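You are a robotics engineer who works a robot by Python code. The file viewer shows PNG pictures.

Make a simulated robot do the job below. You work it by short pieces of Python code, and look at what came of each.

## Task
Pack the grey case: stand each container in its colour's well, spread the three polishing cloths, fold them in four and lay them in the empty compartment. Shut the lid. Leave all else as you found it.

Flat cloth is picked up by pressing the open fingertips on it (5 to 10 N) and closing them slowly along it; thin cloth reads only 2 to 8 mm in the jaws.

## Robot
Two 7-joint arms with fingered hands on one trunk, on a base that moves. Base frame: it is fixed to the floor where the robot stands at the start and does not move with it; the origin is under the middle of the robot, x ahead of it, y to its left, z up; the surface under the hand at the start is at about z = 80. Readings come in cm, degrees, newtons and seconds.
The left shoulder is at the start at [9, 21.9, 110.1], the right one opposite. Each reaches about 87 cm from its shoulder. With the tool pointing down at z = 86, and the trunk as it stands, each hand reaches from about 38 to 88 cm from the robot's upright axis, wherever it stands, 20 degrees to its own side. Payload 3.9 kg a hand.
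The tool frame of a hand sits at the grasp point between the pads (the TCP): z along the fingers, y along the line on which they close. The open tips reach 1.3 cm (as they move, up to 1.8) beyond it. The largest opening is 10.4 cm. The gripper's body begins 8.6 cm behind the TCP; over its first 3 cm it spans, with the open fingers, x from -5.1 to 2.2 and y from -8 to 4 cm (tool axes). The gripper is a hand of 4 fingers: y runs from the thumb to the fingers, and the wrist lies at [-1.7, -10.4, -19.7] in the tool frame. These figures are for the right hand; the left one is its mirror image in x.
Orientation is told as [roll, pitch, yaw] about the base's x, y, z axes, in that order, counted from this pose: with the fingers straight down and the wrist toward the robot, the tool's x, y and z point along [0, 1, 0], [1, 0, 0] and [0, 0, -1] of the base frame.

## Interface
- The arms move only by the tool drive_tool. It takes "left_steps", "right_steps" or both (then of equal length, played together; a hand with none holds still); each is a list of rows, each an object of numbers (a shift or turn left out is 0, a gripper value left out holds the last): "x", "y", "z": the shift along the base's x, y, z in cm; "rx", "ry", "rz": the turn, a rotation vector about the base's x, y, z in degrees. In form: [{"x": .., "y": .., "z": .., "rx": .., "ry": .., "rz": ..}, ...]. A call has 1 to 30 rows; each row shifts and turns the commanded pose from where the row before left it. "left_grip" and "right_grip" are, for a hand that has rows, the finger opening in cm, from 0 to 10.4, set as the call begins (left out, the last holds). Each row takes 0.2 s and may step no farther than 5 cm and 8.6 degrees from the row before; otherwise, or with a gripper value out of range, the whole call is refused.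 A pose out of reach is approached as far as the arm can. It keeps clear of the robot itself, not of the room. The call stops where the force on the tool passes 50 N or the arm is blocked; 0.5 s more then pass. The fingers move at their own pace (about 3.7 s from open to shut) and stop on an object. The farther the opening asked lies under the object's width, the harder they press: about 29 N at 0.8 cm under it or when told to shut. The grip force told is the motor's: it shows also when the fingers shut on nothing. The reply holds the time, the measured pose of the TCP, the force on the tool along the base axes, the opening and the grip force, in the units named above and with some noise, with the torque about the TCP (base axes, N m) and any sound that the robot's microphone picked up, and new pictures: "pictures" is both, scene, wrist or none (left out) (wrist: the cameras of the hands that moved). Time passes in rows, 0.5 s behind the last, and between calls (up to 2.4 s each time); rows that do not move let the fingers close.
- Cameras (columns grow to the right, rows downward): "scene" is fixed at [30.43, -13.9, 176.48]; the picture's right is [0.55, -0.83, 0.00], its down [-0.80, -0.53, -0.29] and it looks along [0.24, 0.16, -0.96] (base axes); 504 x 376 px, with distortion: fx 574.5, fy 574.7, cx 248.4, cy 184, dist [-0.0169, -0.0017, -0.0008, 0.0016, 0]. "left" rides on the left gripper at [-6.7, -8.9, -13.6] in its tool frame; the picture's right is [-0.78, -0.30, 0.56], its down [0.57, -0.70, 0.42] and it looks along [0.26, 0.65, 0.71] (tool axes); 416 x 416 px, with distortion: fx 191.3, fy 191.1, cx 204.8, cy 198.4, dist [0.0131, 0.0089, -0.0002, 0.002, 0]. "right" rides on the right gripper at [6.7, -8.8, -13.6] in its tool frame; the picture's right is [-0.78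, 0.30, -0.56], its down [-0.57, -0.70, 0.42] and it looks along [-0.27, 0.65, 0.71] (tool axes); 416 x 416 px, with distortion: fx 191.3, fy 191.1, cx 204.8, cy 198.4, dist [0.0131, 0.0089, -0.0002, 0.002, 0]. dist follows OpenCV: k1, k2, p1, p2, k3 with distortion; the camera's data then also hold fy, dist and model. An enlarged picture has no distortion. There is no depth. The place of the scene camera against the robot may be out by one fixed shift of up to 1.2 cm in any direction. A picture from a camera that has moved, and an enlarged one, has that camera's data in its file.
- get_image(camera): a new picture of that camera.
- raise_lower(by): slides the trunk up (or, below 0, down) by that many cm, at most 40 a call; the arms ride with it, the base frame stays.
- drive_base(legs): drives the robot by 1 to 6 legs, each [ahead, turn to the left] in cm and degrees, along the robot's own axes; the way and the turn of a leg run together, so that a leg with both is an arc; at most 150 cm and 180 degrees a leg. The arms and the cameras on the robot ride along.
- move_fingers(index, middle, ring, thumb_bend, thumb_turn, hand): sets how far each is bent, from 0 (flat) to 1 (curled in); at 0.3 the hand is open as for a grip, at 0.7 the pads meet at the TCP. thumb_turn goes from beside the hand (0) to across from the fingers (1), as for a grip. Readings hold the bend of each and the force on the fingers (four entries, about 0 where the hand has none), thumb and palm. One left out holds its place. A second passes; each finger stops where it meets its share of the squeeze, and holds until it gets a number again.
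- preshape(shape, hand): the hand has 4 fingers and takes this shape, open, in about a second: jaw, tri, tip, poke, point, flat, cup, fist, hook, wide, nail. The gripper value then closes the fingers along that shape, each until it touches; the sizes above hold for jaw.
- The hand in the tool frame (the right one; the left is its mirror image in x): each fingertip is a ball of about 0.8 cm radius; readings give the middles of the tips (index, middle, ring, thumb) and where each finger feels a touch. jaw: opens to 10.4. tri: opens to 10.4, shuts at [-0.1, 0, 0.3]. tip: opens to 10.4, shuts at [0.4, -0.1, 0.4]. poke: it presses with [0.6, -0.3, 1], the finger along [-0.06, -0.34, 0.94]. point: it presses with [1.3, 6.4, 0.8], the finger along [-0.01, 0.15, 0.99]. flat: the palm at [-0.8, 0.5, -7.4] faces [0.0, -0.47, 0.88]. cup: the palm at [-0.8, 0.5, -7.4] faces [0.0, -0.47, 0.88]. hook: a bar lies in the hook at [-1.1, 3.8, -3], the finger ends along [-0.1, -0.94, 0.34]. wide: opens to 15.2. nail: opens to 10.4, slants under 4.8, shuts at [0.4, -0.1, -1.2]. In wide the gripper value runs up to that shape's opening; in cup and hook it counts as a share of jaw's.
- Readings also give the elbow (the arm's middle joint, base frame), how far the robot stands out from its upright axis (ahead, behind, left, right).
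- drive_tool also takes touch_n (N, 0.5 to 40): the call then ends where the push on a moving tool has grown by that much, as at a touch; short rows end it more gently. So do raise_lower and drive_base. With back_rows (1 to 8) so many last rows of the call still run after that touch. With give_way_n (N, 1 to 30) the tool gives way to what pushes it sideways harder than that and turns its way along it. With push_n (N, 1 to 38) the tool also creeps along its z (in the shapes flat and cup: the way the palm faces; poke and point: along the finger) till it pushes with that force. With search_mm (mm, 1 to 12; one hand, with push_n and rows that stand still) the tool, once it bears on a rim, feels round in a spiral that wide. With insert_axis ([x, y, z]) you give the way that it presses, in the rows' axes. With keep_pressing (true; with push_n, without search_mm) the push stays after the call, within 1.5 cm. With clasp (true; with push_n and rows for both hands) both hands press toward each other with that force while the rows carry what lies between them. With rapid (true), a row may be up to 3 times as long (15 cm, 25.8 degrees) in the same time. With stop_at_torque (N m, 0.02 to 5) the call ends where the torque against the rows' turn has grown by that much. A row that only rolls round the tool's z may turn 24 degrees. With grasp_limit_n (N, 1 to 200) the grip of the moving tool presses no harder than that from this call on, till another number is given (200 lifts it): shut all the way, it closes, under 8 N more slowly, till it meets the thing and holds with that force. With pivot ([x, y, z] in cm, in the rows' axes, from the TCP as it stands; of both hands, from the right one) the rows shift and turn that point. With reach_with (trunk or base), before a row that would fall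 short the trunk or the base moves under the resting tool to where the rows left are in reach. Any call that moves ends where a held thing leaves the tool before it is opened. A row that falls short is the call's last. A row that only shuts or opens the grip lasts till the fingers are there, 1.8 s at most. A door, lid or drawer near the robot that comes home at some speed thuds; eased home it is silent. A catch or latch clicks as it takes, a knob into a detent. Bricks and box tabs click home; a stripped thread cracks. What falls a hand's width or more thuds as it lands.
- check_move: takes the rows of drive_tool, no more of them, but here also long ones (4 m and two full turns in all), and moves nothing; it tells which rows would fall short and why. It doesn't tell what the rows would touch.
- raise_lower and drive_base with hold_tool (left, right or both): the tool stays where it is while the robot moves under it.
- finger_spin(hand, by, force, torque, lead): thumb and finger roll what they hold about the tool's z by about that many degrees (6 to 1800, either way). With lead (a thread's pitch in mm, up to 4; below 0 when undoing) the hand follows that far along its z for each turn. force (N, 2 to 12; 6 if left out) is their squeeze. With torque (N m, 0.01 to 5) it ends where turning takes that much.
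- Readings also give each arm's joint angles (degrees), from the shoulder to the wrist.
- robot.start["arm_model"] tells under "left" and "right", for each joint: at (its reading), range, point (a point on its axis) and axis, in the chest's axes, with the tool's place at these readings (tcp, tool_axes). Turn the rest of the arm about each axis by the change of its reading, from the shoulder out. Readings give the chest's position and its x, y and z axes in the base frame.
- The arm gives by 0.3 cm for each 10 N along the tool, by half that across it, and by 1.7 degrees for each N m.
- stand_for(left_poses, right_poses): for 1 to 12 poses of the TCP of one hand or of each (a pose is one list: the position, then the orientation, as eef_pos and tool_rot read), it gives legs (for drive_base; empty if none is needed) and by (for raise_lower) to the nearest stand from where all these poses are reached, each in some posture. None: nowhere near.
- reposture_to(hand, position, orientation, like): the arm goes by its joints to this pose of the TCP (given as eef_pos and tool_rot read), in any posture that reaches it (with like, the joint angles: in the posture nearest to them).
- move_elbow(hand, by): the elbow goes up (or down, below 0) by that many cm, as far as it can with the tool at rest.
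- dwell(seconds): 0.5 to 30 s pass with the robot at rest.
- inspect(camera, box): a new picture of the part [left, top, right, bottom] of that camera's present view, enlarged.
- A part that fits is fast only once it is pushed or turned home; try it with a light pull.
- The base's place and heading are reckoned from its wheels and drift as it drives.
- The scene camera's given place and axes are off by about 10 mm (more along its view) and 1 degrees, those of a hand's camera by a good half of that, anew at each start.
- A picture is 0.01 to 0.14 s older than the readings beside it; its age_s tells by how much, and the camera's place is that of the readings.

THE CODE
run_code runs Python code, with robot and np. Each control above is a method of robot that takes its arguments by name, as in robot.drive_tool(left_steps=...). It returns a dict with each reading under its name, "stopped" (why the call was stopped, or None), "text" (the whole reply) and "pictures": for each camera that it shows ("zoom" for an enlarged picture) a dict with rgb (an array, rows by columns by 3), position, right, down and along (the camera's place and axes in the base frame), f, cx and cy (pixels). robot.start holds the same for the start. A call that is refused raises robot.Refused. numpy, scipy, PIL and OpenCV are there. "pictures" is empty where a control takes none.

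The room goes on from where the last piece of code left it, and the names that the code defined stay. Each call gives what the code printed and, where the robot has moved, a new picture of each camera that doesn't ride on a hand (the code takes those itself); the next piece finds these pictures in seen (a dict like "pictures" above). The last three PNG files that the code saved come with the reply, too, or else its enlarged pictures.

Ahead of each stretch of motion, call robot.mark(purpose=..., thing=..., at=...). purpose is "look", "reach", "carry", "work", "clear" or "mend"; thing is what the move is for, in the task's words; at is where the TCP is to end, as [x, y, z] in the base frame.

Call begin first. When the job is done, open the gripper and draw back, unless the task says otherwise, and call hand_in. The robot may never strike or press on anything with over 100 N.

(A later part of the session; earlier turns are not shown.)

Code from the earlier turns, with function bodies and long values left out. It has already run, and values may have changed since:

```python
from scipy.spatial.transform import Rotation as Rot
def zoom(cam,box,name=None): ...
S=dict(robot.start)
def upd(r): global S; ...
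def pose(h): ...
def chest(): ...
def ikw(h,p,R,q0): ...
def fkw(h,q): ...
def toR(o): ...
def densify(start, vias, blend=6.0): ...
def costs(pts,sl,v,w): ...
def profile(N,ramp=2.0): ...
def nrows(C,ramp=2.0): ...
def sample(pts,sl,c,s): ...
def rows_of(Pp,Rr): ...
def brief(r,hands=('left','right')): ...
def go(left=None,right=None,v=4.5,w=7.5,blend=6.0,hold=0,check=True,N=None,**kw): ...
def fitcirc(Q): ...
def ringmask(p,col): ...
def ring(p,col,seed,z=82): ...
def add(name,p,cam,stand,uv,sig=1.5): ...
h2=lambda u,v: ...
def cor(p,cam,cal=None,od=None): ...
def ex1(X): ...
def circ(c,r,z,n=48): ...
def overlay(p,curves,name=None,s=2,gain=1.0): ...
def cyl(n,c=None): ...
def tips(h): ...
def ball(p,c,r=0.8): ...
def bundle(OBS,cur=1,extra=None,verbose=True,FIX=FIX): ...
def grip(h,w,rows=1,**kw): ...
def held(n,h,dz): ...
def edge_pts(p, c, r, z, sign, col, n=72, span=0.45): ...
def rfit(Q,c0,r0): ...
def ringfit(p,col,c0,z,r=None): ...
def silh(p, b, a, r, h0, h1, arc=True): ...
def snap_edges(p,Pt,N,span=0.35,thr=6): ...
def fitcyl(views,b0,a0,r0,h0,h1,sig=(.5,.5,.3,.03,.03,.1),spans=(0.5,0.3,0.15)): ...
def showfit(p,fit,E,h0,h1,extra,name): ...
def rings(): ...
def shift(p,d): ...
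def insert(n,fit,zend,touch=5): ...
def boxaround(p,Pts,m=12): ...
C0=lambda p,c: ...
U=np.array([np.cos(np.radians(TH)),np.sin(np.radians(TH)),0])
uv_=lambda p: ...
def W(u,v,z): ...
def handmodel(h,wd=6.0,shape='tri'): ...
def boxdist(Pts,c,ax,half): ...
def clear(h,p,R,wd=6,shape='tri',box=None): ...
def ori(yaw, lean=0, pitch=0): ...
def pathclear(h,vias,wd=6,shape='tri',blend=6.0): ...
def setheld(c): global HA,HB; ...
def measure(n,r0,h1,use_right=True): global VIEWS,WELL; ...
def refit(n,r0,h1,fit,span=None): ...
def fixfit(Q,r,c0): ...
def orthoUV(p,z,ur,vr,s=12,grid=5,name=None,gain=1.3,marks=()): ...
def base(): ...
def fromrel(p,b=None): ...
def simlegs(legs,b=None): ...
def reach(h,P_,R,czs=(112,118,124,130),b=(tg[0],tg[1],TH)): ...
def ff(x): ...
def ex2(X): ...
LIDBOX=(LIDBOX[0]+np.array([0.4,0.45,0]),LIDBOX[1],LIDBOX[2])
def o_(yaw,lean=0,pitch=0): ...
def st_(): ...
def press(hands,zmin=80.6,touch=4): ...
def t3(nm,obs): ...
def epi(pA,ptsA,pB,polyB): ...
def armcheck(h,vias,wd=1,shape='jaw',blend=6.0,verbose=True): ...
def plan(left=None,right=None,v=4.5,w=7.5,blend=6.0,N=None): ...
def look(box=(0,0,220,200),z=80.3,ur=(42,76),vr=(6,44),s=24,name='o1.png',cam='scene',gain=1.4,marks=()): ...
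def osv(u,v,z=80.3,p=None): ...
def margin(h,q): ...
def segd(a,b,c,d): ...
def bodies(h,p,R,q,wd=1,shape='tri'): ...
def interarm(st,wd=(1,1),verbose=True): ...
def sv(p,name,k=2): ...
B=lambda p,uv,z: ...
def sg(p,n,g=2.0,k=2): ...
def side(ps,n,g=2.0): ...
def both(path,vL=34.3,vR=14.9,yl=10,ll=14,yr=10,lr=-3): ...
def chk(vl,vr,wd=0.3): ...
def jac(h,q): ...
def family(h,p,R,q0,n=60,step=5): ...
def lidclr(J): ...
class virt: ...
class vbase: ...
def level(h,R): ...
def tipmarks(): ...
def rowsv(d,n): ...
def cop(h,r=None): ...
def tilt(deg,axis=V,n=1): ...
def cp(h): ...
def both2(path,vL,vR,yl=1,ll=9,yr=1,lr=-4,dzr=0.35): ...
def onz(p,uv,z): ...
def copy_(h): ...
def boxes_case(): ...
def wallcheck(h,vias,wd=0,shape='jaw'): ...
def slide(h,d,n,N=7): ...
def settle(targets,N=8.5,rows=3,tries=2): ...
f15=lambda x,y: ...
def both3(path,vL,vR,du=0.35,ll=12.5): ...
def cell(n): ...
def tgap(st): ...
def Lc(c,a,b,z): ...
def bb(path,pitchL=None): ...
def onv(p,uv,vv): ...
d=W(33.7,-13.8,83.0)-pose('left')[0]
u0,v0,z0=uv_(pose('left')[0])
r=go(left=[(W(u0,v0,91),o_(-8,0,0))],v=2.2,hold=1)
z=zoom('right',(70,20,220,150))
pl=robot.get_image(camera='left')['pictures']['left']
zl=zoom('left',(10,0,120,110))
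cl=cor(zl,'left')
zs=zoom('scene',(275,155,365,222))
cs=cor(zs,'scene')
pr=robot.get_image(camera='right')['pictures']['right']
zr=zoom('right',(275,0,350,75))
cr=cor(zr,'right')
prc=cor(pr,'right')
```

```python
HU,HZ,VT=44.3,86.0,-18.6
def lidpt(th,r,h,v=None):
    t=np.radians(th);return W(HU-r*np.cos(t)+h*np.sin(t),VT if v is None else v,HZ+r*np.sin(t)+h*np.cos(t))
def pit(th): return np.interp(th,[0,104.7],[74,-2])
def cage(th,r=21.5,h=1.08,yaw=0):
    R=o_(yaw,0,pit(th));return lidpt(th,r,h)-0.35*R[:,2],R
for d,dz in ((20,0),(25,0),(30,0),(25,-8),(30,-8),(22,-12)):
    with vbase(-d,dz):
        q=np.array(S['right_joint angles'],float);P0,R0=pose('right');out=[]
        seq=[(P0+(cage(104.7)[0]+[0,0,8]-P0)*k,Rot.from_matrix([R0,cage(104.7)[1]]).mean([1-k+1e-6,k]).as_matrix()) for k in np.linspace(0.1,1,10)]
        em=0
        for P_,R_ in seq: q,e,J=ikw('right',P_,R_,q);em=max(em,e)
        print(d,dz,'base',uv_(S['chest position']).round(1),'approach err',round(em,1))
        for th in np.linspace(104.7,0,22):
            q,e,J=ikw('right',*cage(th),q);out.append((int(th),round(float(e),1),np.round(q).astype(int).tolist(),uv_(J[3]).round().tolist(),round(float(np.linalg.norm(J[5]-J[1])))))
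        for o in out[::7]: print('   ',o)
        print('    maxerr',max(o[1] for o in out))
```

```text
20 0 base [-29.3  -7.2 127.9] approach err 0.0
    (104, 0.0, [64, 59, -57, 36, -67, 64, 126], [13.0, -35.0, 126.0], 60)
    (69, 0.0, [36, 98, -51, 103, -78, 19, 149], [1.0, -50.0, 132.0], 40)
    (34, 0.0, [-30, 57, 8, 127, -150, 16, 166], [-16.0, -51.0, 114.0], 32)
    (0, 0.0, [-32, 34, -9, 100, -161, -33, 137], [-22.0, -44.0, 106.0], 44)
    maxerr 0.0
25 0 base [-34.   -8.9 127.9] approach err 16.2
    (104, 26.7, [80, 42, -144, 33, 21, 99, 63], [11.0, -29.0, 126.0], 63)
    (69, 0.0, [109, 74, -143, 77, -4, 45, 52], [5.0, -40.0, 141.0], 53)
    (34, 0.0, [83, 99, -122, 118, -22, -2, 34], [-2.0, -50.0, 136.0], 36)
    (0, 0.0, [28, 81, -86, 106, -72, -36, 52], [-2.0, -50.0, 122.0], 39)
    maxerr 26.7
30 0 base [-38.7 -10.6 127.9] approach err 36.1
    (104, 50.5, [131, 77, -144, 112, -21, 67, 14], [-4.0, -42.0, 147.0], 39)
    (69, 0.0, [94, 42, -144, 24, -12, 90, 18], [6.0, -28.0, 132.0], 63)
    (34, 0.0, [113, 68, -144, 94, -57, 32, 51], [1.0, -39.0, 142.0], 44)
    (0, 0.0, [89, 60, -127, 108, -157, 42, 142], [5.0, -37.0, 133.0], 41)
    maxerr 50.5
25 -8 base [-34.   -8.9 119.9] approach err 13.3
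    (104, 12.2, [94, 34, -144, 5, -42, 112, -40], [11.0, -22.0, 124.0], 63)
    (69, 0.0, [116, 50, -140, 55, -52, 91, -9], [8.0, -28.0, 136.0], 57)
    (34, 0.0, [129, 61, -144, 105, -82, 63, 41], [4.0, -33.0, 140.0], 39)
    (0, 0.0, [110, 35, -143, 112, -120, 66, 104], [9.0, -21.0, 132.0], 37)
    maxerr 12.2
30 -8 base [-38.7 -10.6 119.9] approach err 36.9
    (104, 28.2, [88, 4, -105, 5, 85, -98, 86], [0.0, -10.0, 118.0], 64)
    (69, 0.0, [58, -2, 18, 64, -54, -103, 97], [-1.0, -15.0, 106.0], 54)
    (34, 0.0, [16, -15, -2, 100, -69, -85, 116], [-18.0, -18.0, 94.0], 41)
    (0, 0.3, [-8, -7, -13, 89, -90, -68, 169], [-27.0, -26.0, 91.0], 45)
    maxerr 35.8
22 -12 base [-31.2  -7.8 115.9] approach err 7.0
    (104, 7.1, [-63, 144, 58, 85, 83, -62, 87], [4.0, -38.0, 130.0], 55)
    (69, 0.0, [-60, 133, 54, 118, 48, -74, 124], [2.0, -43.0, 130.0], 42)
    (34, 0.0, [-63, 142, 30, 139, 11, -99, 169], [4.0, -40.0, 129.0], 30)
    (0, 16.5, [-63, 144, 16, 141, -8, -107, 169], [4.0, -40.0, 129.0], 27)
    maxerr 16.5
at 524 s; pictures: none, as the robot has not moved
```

```python
rg=np.array([j['range'] for j in robot.start['arm_model']['right']['joints']]) if 'joints' in robot.start['arm_model']['right'] else None
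print(robot.start['arm_model']['right'].keys() if isinstance(robot.start['arm_model']['right'],dict) else type(robot.start['arm_model']['right']));print(rg)
for d,dz in ((8,14),(12,10),(15,6),(15,12),(18,4),(18,0)):
    with vbase(-d,dz):
        q=np.array(S['right_joint angles'],float);P0,R0=pose('right');out=[]
        seq=[(P0+(cage(104.7)[0]+[0,0,8]-P0)*k,Rot.from_matrix([R0,cage(104.7)[1]]).mean([1-k+1e-6,k]).as_matrix()) for k in np.linspace(0.1,1,10)]
        em=0
        for P_,R_ in seq: q,e,J=ikw('right',P_,R_,q);em=max(em,e)
        print(d,dz,'approach err',round(em,1))
        for th in np.linspace(104.7,0,22):
            q,e,J=ikw('right',*cage(th),q);out.append((int(th),round(float(e),1),np.round(q).astype(int).tolist(),uv_(J[3]).round().tolist(),round(float(np.linalg.norm(J[5]-J[1])))))
        for o in out[::7]: print('   ',o)
        print('    maxerr',max(o[1] for o in out),'min dist',min(o[4] for o in out))
```

```text
dict_keys(['at', 'range', 'point', 'axis', 'slides', 'tcp', 'tool_axes'])
None
8 14 approach err 0.1
    (104, 0.0, [38, 83, -63, 103, 56, -34, 42], [16.0, -43.0, 140.0], 48)
    (69, 0.0, [-12, 90, -39, 123, -32, -37, 105], [6.0, -49.0, 140.0], 33)
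    (34, 0.0, [-23, 67, -48, 107, -89, -61, 124], [-2.0, -48.0, 129.0], 38)
    (0, 0.0, [-11, 32, -56, 49, -117, -93, 144], [-3.0, -36.0, 116.0], 58)
    maxerr 0.0 min dist 32
12 10 approach err 0.0
    (104, 0.0, [62, 68, -87, 48, -31, 61, 92], [19.0, -37.0, 136.0], 59)
    (69, 0.0, [35, 102, -73, 112, -22, 11, 68], [7.0, -48.0, 143.0], 39)
    (34, 0.0, [-41, 54, -13, 121, -38, -1, 18], [-14.0, -48.0, 124.0], 34)
    (0, 0.0, [-39, 0, 0, 86, -42, 44, -38], [-24.0, -27.0, 114.0], 48)
    maxerr 0.0 min dist 34
15 6 approach err 6.3
    (104, 13.9, [76, 42, -144, 25, 10, 102, 40], [20.0, -26.0, 130.0], 63)
    (69, 0.0, [109, 82, -144, 90, -25, 48, 43], [12.0, -40.0, 146.0], 47)
    (34, 0.0, [104, 97, -144, 121, -99, 12, 94], [7.0, -46.0, 144.0], 32)
    (0, 0.0, [-33, 48, -13, 116, -160, 19, 79], [-15.0, -47.0, 117.0], 38)
    maxerr 13.9 min dist 31
15 12 approach err 6.2
    (104, 24.7, [64, 24, -144, 9, -16, 112, -14], [17.0, -20.0, 127.0], 63)
    (69, 0.0, [93, 67, -124, 78, -58, 68, 24], [17.0, -34.0, 148.0], 50)
    (34, 0.0, [99, 65, -137, 112, -110, 40, 86], [18.0, -33.0, 149.0], 36)
    (0, 0.0, [70, 38, -132, 104, -161, 68, 141], [19.0, -25.0, 133.0], 43)
    maxerr 24.7 min dist 36
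18 4 approach err 3.2
    (104, 4.6, [85, 41, -94, 44, 90, -109, 151], [18.0, -23.0, 134.0], 63)
    (69, 0.0, [42, -20, 30, 84, -67, -107, 116], [1.0, -8.0, 112.0], 48)
    (34, 0.0, [-9, -19, -10, 112, -62, -88, 144], [-18.0, -16.0, 105.0], 37)
    (0, 7.3, [-31, -20, -10, 105, -72, -51, 169], [-27.0, -18.0, 107.0], 39)
    maxerr 7.3 min dist 37
18 0 approach err 1.6
    (104, 0.0, [102, 53, -122, 72, 89, -76, 116], [16.0, -27.0, 138.0], 58)
    (69, 0.0, [115, 72, -136, 125, 53, -82, 167], [12.0, -36.0, 143.0], 39)
    (34, 0.0, [9, 55, -56, 125, -31, -112, 151], [-0.0, -44.0, 110.0], 33)
    (0, 10.9, [-21, 27, -40, 86, -81, -90, 169], [-18.0, -39.0, 102.0], 47)
    maxerr 10.9 min dist 31
at 524 s; pictures: none, as the robot has not moved
```

```python
print(robot.start['arm_model']['right']['range'])
vl=[(W(33.5,-10,95),o_(-10,0,0),3),(W(36,20,94),o_(-10,0,0))]
chk(vl,None,7.5)
robot.mark(purpose='clear',thing='polishing cloths',at=vl[-1][0].round(1).tolist())
r=go(left=vl);st_()
look(box=(105,195,295,376),z=83,ur=(23,46),vr=(-20,3),s=34)
z=zoom('scene',(240,255,420,376));sg(z,'a.png',1.3)
```

```text
[[-66.0, 170.0], [-23.0, 147.0], [-147.0, 147.0], [2.0, 144.0], [-164.0, 164.0], [-115.0, 115.0], [-172.0, 172.0]]
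left {'lid_hand': (7.9, [35.0, 6.0, 94.0]), 'side_elbow': (6.6, [36.0, 17.0, 94.0]), 'case': (3.8, [34.0, -14.0, 91.0])} ikerr 0.03 q [88, 52, -103, 108, 113, -27, -36] elbow [ 10.  45. 133.]
rows 10 interarm 16.1
every row is in reach
t 526.5 stopped: None
  left [31.92, 26.07, 94.02] [0.1, -0.2, -0.1] F [-0.6, -0.4, -0.5] w 7.45 g 0.0 ff [0.1, 0.1, 0.1, 0.0, 0.0, 0.0] q [68, 58, -95, 122, 28, -48, 74]
  > left joints allow a turn about the tool's z of: [40.0, -110.0]
  > stops so far: 2
L [36.03 20.01 94.02] elbow [  4.37  48.49 125.1 ] | R [ 30.01 -39.98  95.02] elbow [  2.5  -43.74 141.88] chest 127.9
at 526 s; pictures: scene, o1.png, a.png
```

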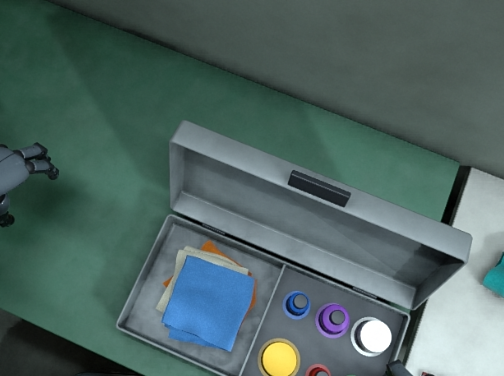

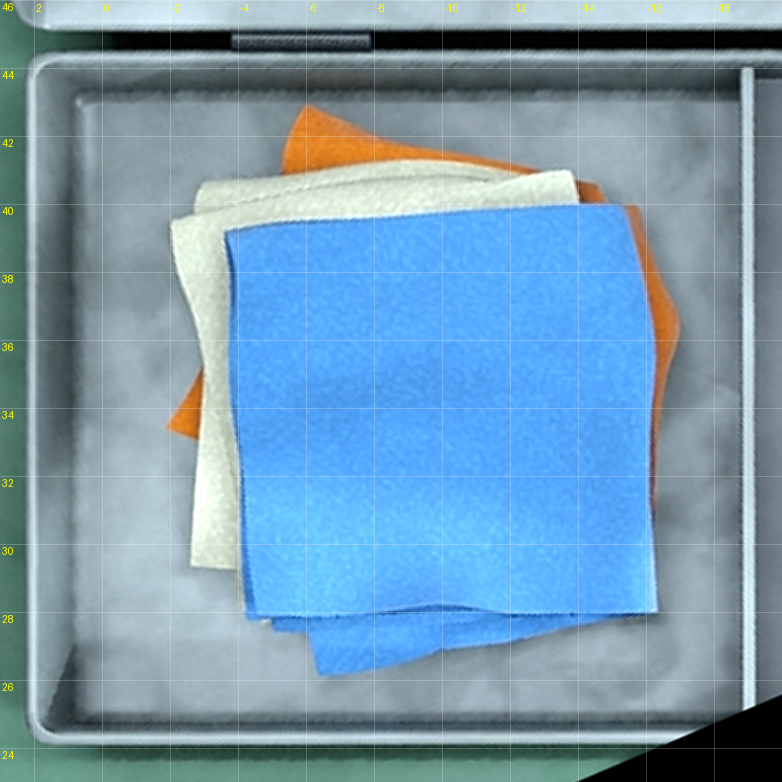

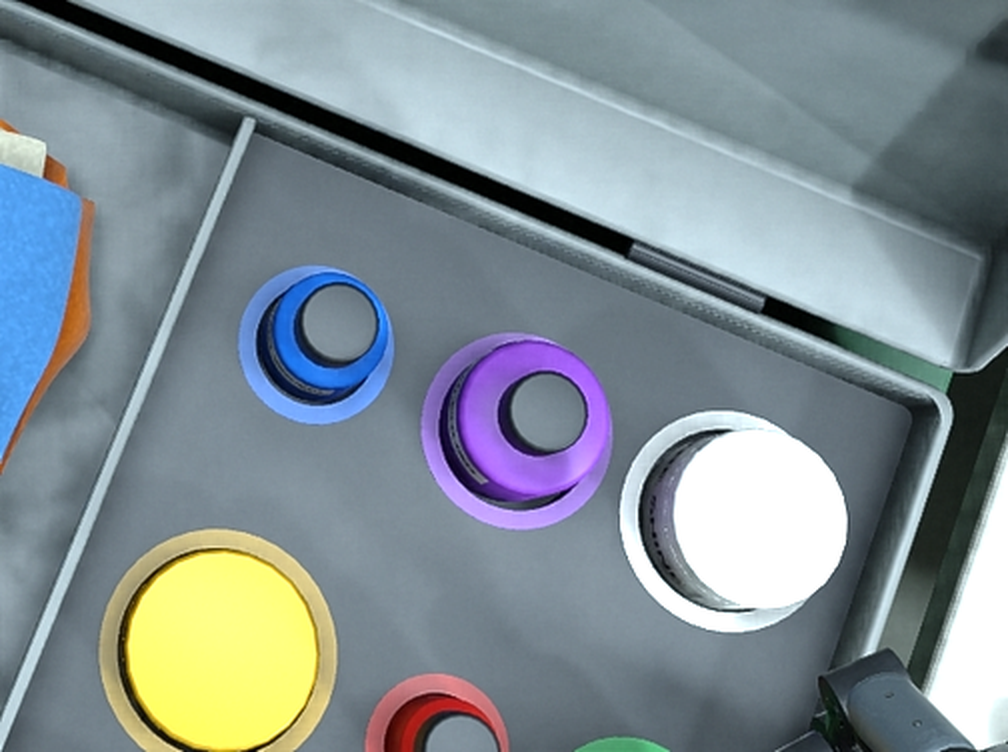

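```python
robot.mark(purpose='reach',thing='lid',at=cage(104.7)[0].round(1).tolist())
r=upd(robot.raise_lower(by=12));print(r['stopped'])
r=upd(robot.drive_base(legs=[[-10,0]]));print(r['stopped'],base());st_();print(S['right_joint angles'])
P0,R0=cage(104.7)
vr=[(W(38,-24,114),o_(15,0,0),5),(P0-5.5*R0[:,2],R0)]
chk(None,vr,3)
def arc(th0,th1,n,f=cage):
    return [f(t)+(0.5,) for t in np.linspace(th0,th1,n+1)[1:]]
full=vr[:-1]+[vr[-1]+(0.5,),(P0,R0,0.5)]+arc(104.7,0,14)
st=plan(None,full,v=5,w=8.4);print(len(st['right_steps']))
print(robot.check_move(right_steps=st['right_steps'][:30])['text'][:500])
```

```text
None
None [-18.88  -7.04  30.1 ]
L [ 26.79  16.57 106.04] elbow [ -4.78  45.17 137.2 ] | R [ 20.72 -43.42 107.05] elbow [ -6.73 -47.03 153.9 ] chest 139.8
[54.9, 137.9, -126.0, 120.1, 10.3, 27.7, 48.9]
right {'lid_hand': (5.9, [50.0, -19.0, 112.0])} ikerr 5.84 q [-63, 144, 41, 106, 79, -64, 131] elbow [ 16. -34. 154.]
rows 11 interarm 25.8
every row is in reach
21
every row is in reach
right fingertips at the last pose, as now bent (base frame): [[26.5, -13.1, 90.1], [26.8, -15.2, 90.0], [20.6, -18.2, 88.0], [24.8, -14.4, 84.0]]
at 530 s; pictures: scene
```

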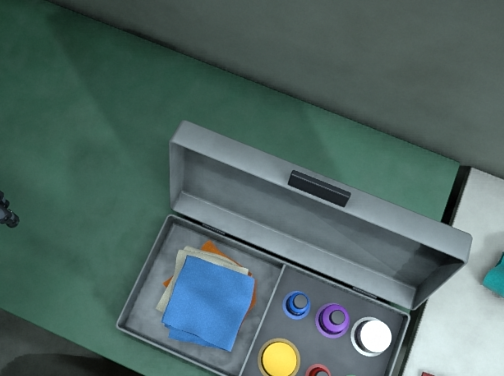

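```python
vr=[(P0-7.5*R0[:,2]-1.5*U,R0,2.5),(P0-4.2*R0[:,2],R0)]
chk(None,vr,3)
r=go(right=vr,right_grip=2.4,hold=1);st_()
zr=zoom('right',(120,170,280,330));cr=cor(zr,'right')
tab=[lidpt(104.7,r_,h_,v_) for v_,h_,r_ in [(-14.8,0.7,19.9),(-14.8,0.7,22.45),(-22.4,0.7,22.45),(-22.4,1.45,22.45),(-14.8,1.45,22.45),(-14.8,0.7,22.45)]]
overlay(cr,[np.array(tab)],'a.png',gain=2.0)
```

```text
right {'lid_hand': (4.6, [51.0, -19.0, 111.0])} ikerr 0.03 q [51, 62, -60, 93, 47, -100, 118] elbow [ 21. -36. 134.]
rows 12 interarm 25.7
every row is in reach
t 533.2 stopped: None
  right [53.5, -9.21, 111.01] [0.0, -0.2, -0.2] F [-0.6, -0.5, -0.6] w 2.36 g 0.0 ff [0.1, 0.0, 0.0, 0.0, 0.0, 0.0] q [61, 84, -83, 108, 44, -56, 90]
  > right joints allow a turn about the tool's z of: [140.0, -40.0]
  > stops so far: 2
L [ 26.85  16.62 106.04] elbow [ -4.78  45.17 137.2 ] | R [ 51.02 -18.54 111.01] elbow [ 16.89 -41.65 142.09] chest 139.8
at 533 s; pictures: scene, a.png
```

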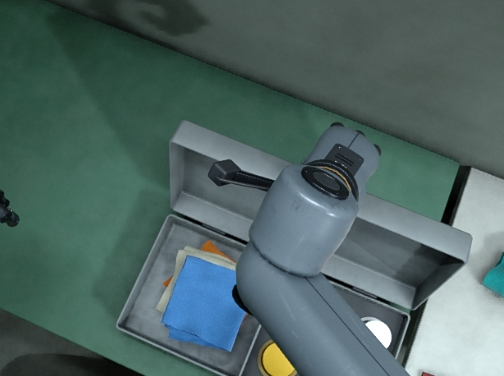

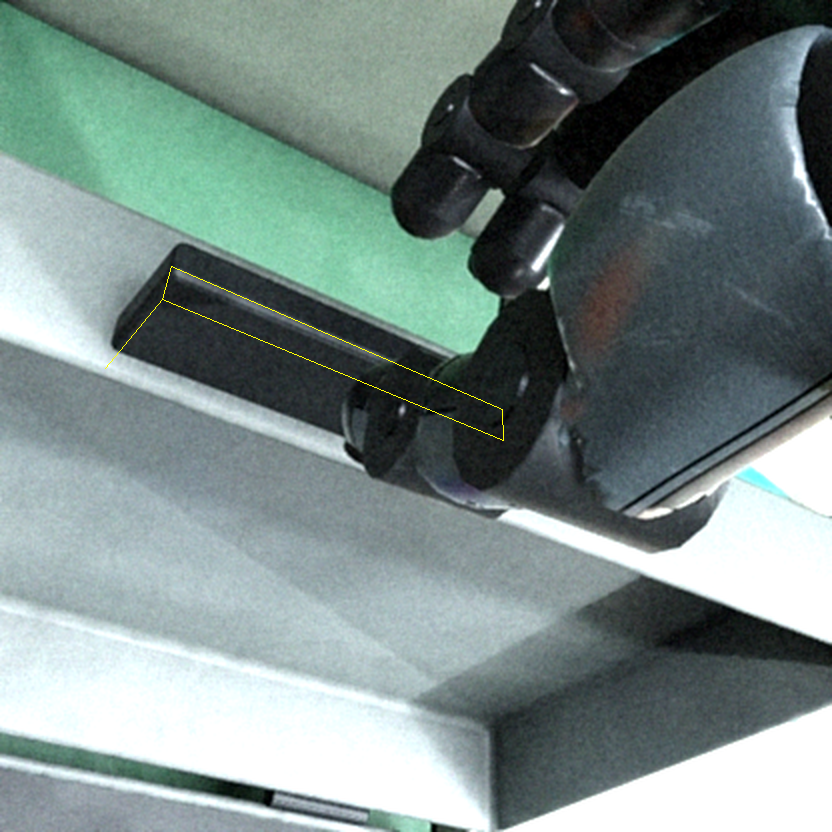

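```python
pr=cor(robot.get_image(camera='right')['pictures']['right'],'right');sg(pr,'a.png',1.7)
print('tab top-left near',[onz(cr,h2(170,273),z_) for z_ in (107,107.5,108,108.5)])
print('tab base-left',[onz(cr,h2(112,347),z_) for z_ in (104.6,105.1,105.6,106.1)])
print('hinge left end',[onz(cr,h2(272,797),z_) for z_ in (85.5,86,86.5)])
zs=cor(zoom('scene',(190,210,250,255)),'scene');sg(zs,'b.png',1.3)
```

```text
tab top-left near [[51.4, -14.9, 107.0], [51.2, -14.8, 107.5], [51.0, -14.6, 108.0], [50.7, -14.5, 108.5]]
tab base-left [[50.6, -14.9, 104.6], [50.5, -14.8, 105.1], [50.3, -14.7, 105.6], [50.1, -14.6, 106.1]]
hinge left end [[44.7, -29.8, 85.5], [44.7, -29.5, 86.0], [44.7, -29.3, 86.5]]
at 533 s; pictures: a.png, b.png
```

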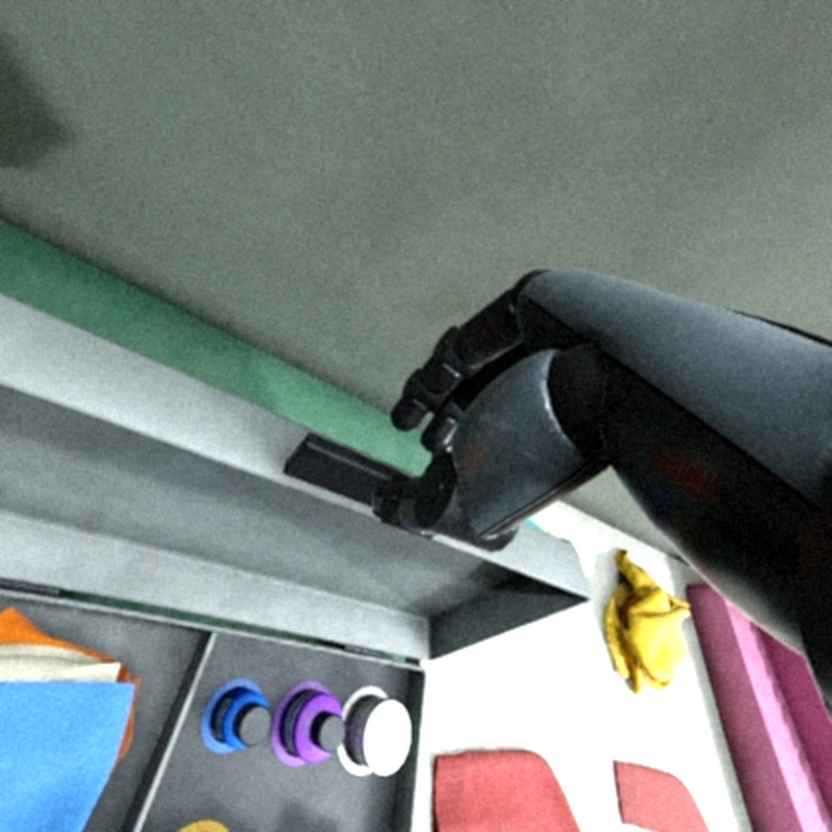

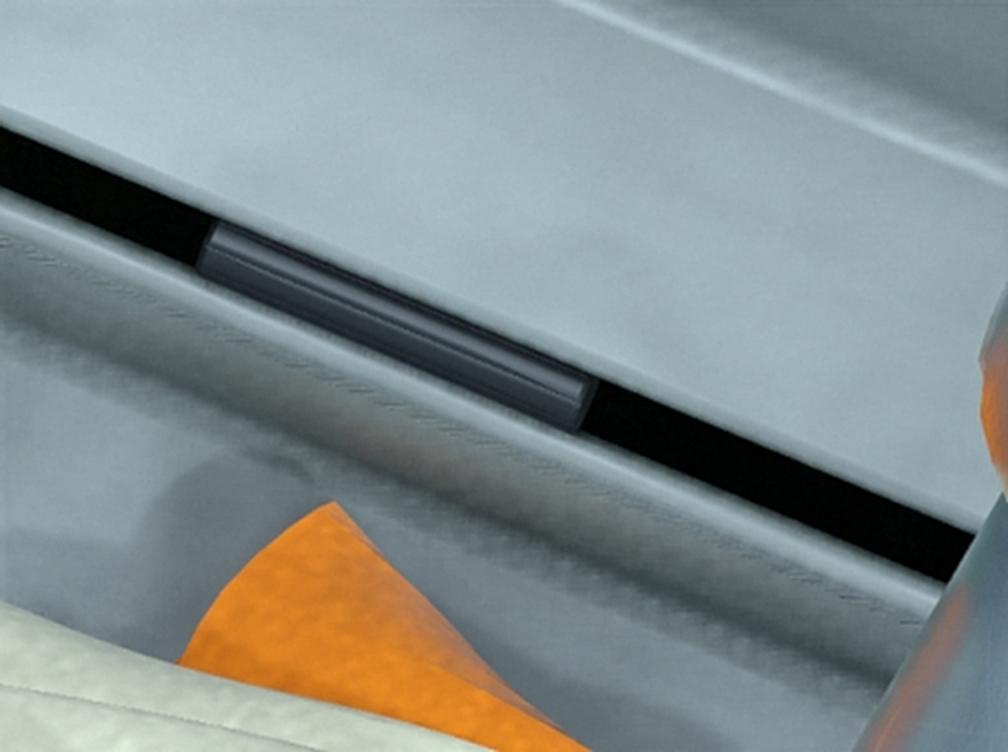

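```python
HU,HZ=44.7,86.1
P0,R0=cage(104.7)
r=go(right=[(P0-2.5*R0[:,2]+0.15*U,R0,1),(P0,R0)],v=1.3,right_grip=1.5,hold=1)
zr=zoom('right',(120,170,280,330));sg(zr,'a.png',2.0)
print(S['right_finger forces'],S['right_fingertips'])
full=arc(104.7,0,14)
st=plan(None,full,v=3,w=6);print(len(st['right_steps']))
print(robot.check_move(right_steps=st['right_steps'][:30])['text'][:300])
```

```text
t 534.8 stopped: None
  right [53.67, -9.26, 106.99] [-0.1, 0.0, 0.3] F [-0.3, -0.4, 0.0] w 1.41 g 0.0 ff [0.1, 0.1, 0.1, 0.0, 0.0, 0.1] q [59, 81, -86, 104, 40, -53, 93]
  > right joints allow a turn about the tool's z of: [130.0, -40.0]
  > stops so far: 2
[0.1, 0.1, 0.1, 0.0, 0.0, 0.1] [[0.77, 1.47, 0.43], [-1.1, 1.51, 0.42], [-2.98, -0.68, -5.42], [0.02, -1.59, 0.29]]
16
every row is in reach
right fingertips at the last pose, as now bent (base frame): [[26.5, -13.3, 88.6], [26.8, -15.2, 88.6], [21.1, -18.2, 88.1], [25.7, -14.3, 85.7]]
at 535 s; pictures: scene, a.png
```

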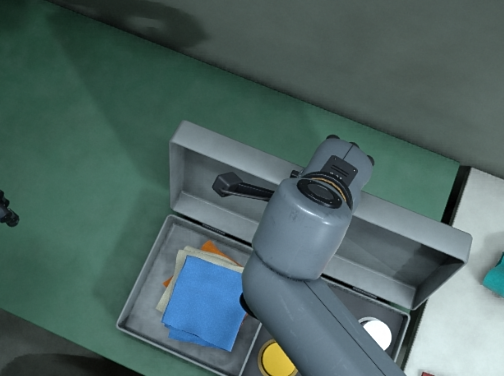

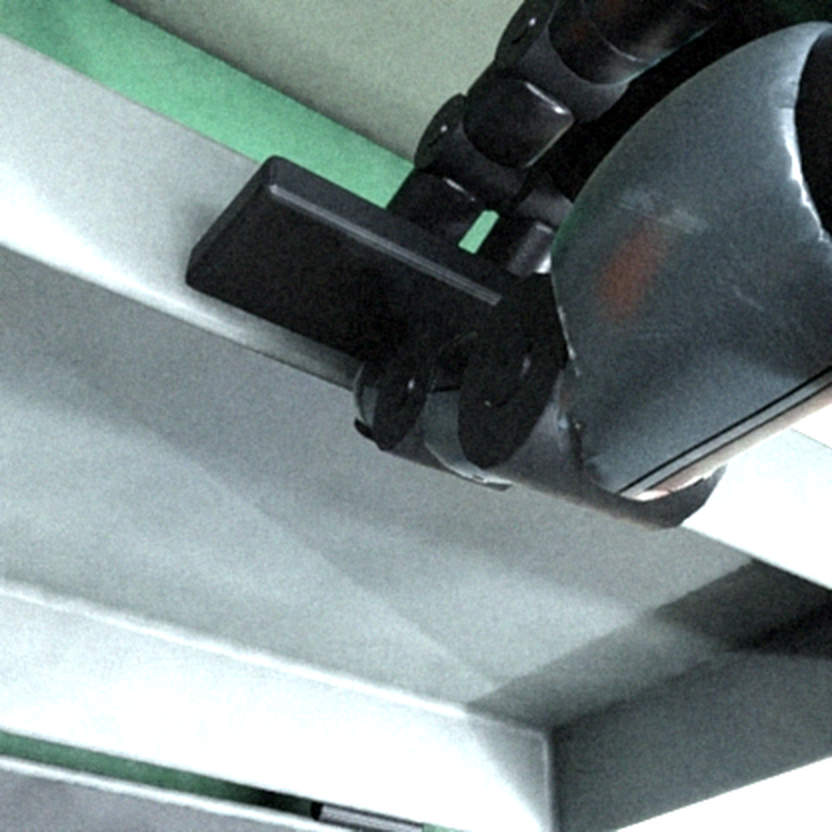

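```python
robot.mark(purpose='work',thing='lid',at=cage(0)[0].round(1).tolist())
f2=lambda th:cage(th,r=21.35)
r=go(right=arc(104.7,60,9,f2),v=2.0,w=5);print(S['right_finger forces'],S['right_fingertips'],S['right_wrist_torque'])
zr=zoom('right',(120,170,280,330));cr=cor(zr,'right')
tabp=lambda th:np.array([lidpt(th,r_,h_,v_) for v_,h_,r_ in [(-14.8,0.7,19.9),(-14.8,0.7,22.45),(-22.4,0.7,22.45),(-22.4,1.45,22.45),(-14.8,1.45,22.45),(-14.8,0.7,22.45)]])
overlay(cr,[tabp(60)],'a.png',gain=2.0)
pl=robot.get_image(camera='left')['pictures']['left'];sg(pl,'b.png',1.6)
```

```text
t 537.6 stopped: None
  right [37.55, -12.11, 105.44] [0.4, -30.2, 9.8] F [-0.2, -0.3, -0.7] w 1.48 g 0.0 ff [0.1, 0.0, 0.1, 0.1, 0.1, 0.0] q [32, 90, -92, 129, -33, -72, 133]
  > right joints allow a turn about the tool's z of: [80.0, -60.0]
  > stops so far: 2
[0.1, 0.0, 0.1, 0.1, 0.1, 0.0] [[0.77, 1.47, 0.43], [-1.09, 1.65, 0.35], [-2.98, -0.68, -5.42], [-0.07, -1.71, 0.32]] [0.04, -0.1, 0.02]
at 538 s; pictures: scene, a.png, b.png
```

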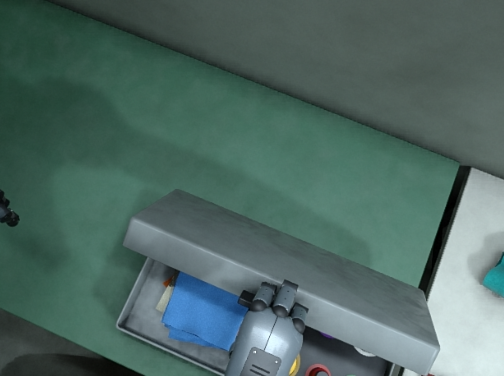

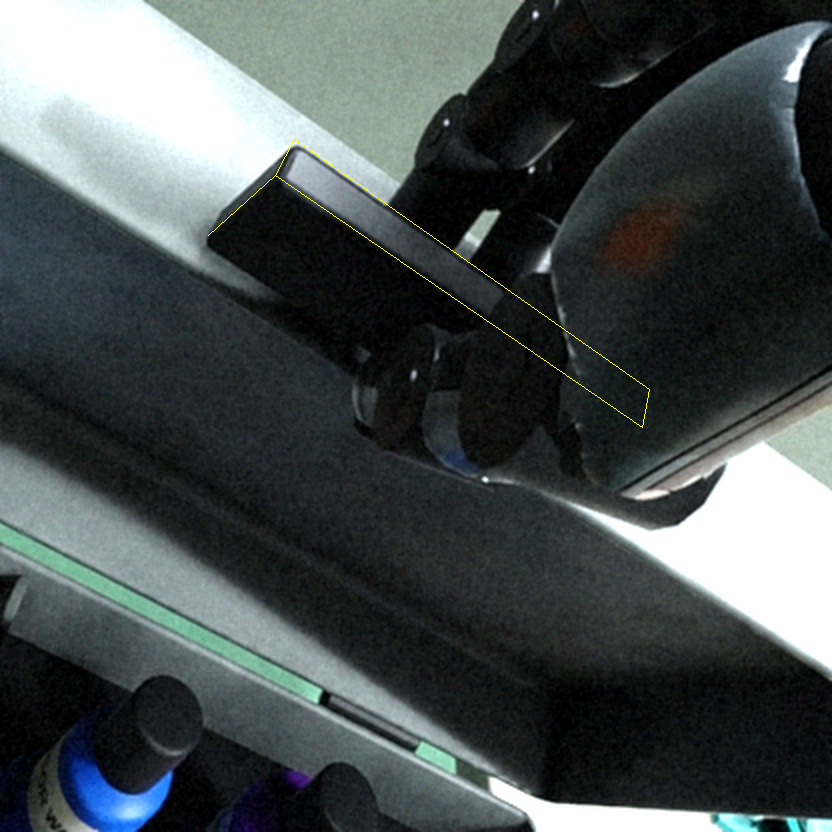

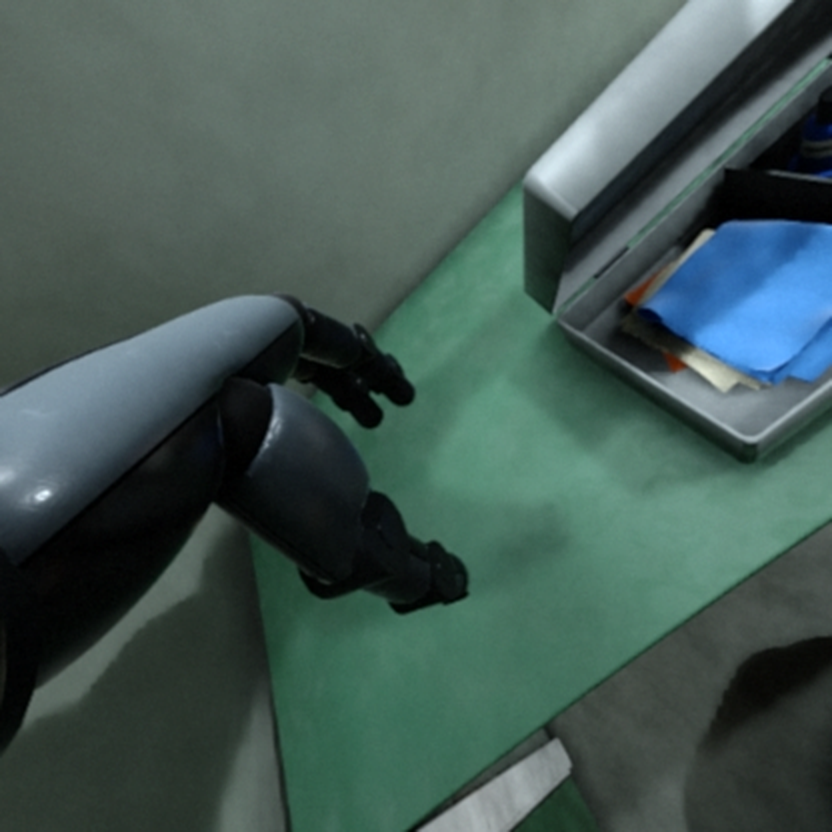

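```python
f3=lambda th:cage(th,r=np.interp(th,[0,60],[21.5,21.35]))
r=go(right=arc(60,6,11,f3),v=2.2,w=5.5);print(S['right_finger forces'],S['right_fingertips'],S['right_wrist_torque']);st_()
zr=zoom('right',(120,170,280,330));cr=cor(zr,'right')
overlay(cr,[tabp(6)],'a.png',gain=2.0)
pl=robot.get_image(camera='left')['pictures']['left'];sg(pl,'b.png',1.6)
```

```text
t 540.2 stopped: None
  right [25.97, -14.25, 89.58] [0.0, -69.6, 10.2] F [-1.9, -0.4, -1.5] w 1.56 g 0.0 ff [2.0, 0.1, 0.0, 0.1, 1.4, 0.0] q [2, 41, -84, 65, -80, -106, 154]
  > right joints allow a turn about the tool's z of: [20.0, -280.0]
  > stops so far: 2
[2.0, 0.1, 0.0, 0.1, 1.4, 0.0] [[0.77, 1.47, 0.43], [-1.09, 1.65, 0.35], [-2.98, -0.68, -5.42], [-0.06, -1.55, 0.35]] [0.03, -0.12, 0.01]
L [ 26.84  16.64 106.04] elbow [ -4.78  45.16 137.22] | R [ 23.04 -18.62  89.58] elbow [  1.75 -37.6  116.19] chest 139.8
at 540 s; pictures: scene, a.png, b.png
```

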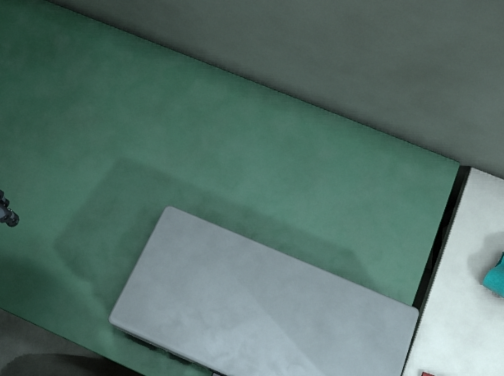

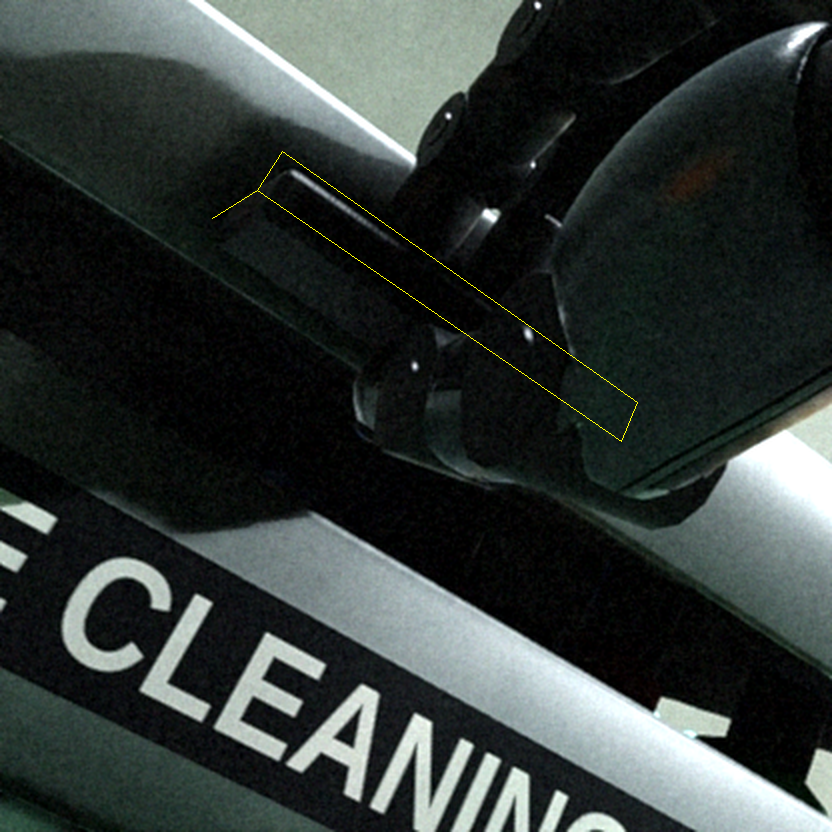

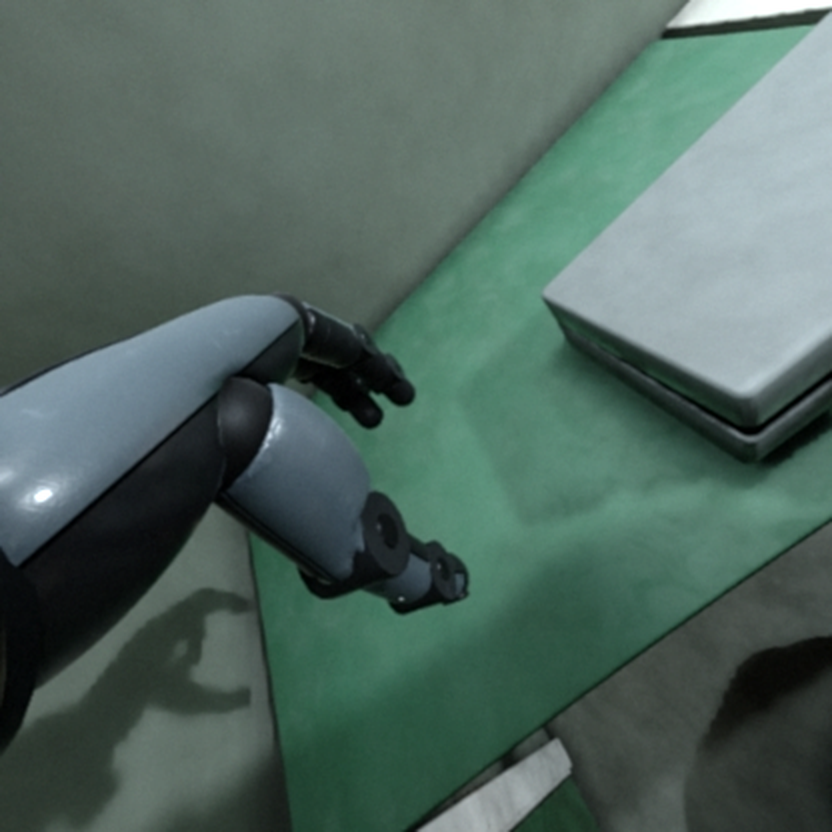

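```python
Pe=lidpt(0,21.8,1.08)-0.35*o_(0,0,72)[:,2]
d1=Pe-pose('right')[0]
st=[dict(x=float(d1[0]*0.5),y=float(d1[1]*0.5),z=float(d1[2]/6))]*2+[dict(z=float(d1[2]/6))]*4+[dict(z=-0.25)]*8
r=upd(robot.drive_tool(right_steps=st,touch_n=10));brief(r,['right']);print(uv_(pose('right')[0]),S['right_finger forces'],S['right_fingertips'])
print([l for l in r['text'].split('\n') if 'sound' in l or 'click' in l or 'thud' in l])
zr=zoom('right',(60,150,280,370));sg(zr,'a.png',2.6)
zl=zoom('left',(260,130,416,260));sg(zl,'b.png',2.0)
```

```text
t 543.0 stopped: stopped in row 12 (right hand): the force on the tool changed by as much as was asked; the commanded pose now lies on the row's line, as far along as the tool got
  right [25.42, -14.31, 86.85] [-0.2, -70.1, 10.4] F [-0.9, -1.0, 7.4] w 1.44 g 0.0 ff [5.6, 3.4, 0.0, 0.0, 0.0, 0.0] q [-2, 35, -77, 54, -86, -103, 158]
  > right joints allow a turn about the tool's z of: [10.0, -280.0]
  > stops so far: 2
  > stopped in row 12 (right hand): the force on the tool changed by as much as was asked; the commanded pose now lies on the row's line, as far along as the tool got
[ 22.48 -18.59  86.85] [5.6, 3.4, 0.0, 0.0, 0.0, 0.0] [[0.83, 1.58, 0.43], [-1.14, 1.62, 0.49], [-2.98, -0.68, -5.42], [-0.06, -1.55, 0.35]]
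[]
at 543 s; pictures: scene, a.png, b.png
```

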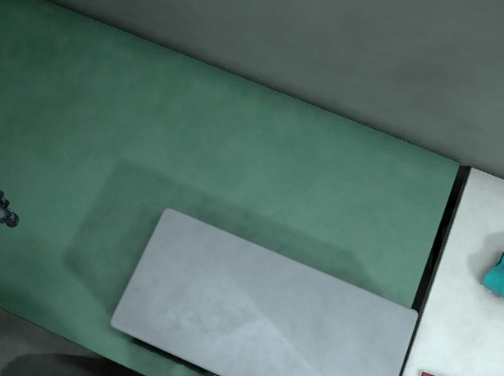

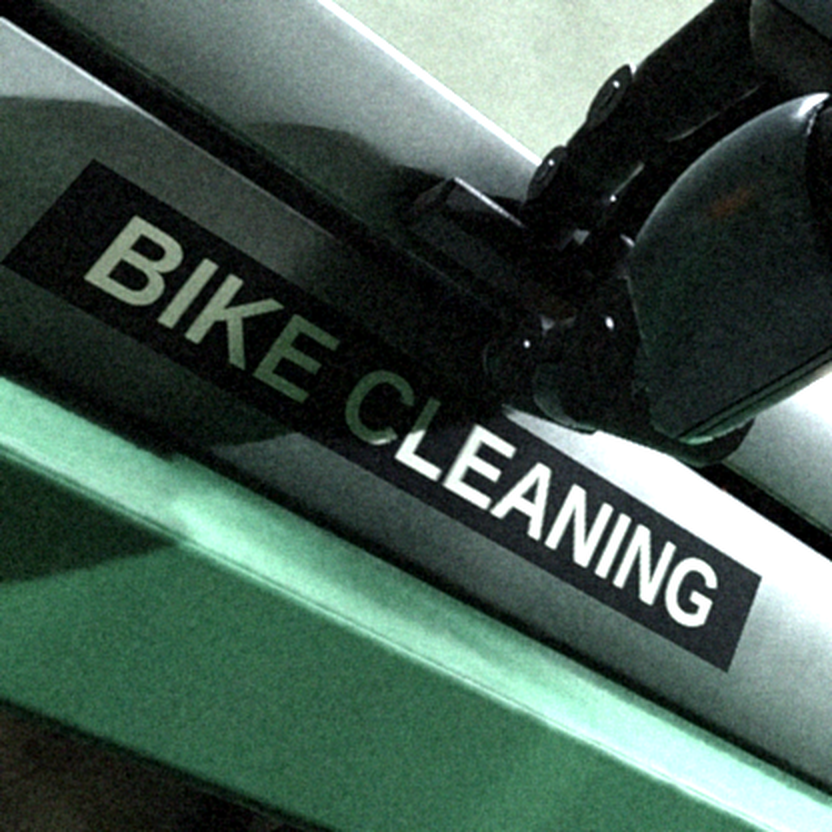

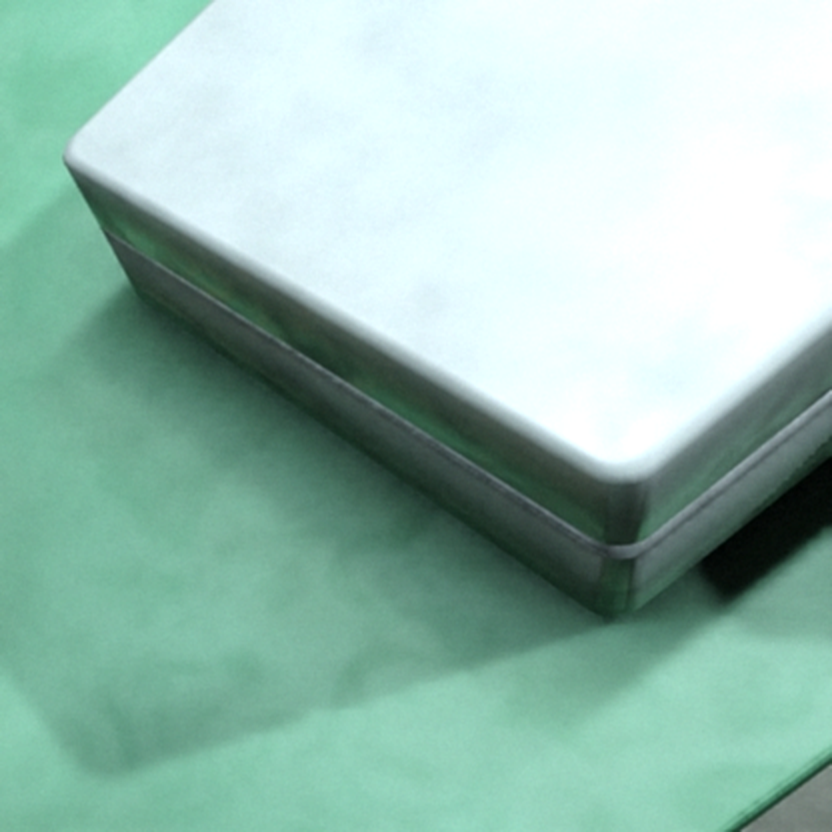

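```python
zl=zoom('left',(340,200,416,260));sg(zl,'a.png',2.2)
zr=zoom('right',(0,100,110,210));sg(zr,'b.png',3.0);cr=cor(zr,'right')
zr2=zoom('right',(240,260,416,416));sg(zr2,'c.png',2.6)
print(r['text'][:300])
```

```text
time: 543.0
left_eef_pos: [23.38, 21.08, 106.07]
left_tool_rot: [0.2, -0.2, -0.1]
left_ft_force: [-0.6, -0.3, -0.5]
left_wrist_torque: [0.04, -0.1, 0.02]
left_width: 7.45
left_finger_force: 0.0
left_shape: tri
left_bend: [0.41, 0.42, 0.95, 0.41, 0.99]
left_finger forces: [0.0, 0.0, 0.0, 0.0, 0.1, 0.
at 543 s; pictures: a.png, b.png, c.png
```

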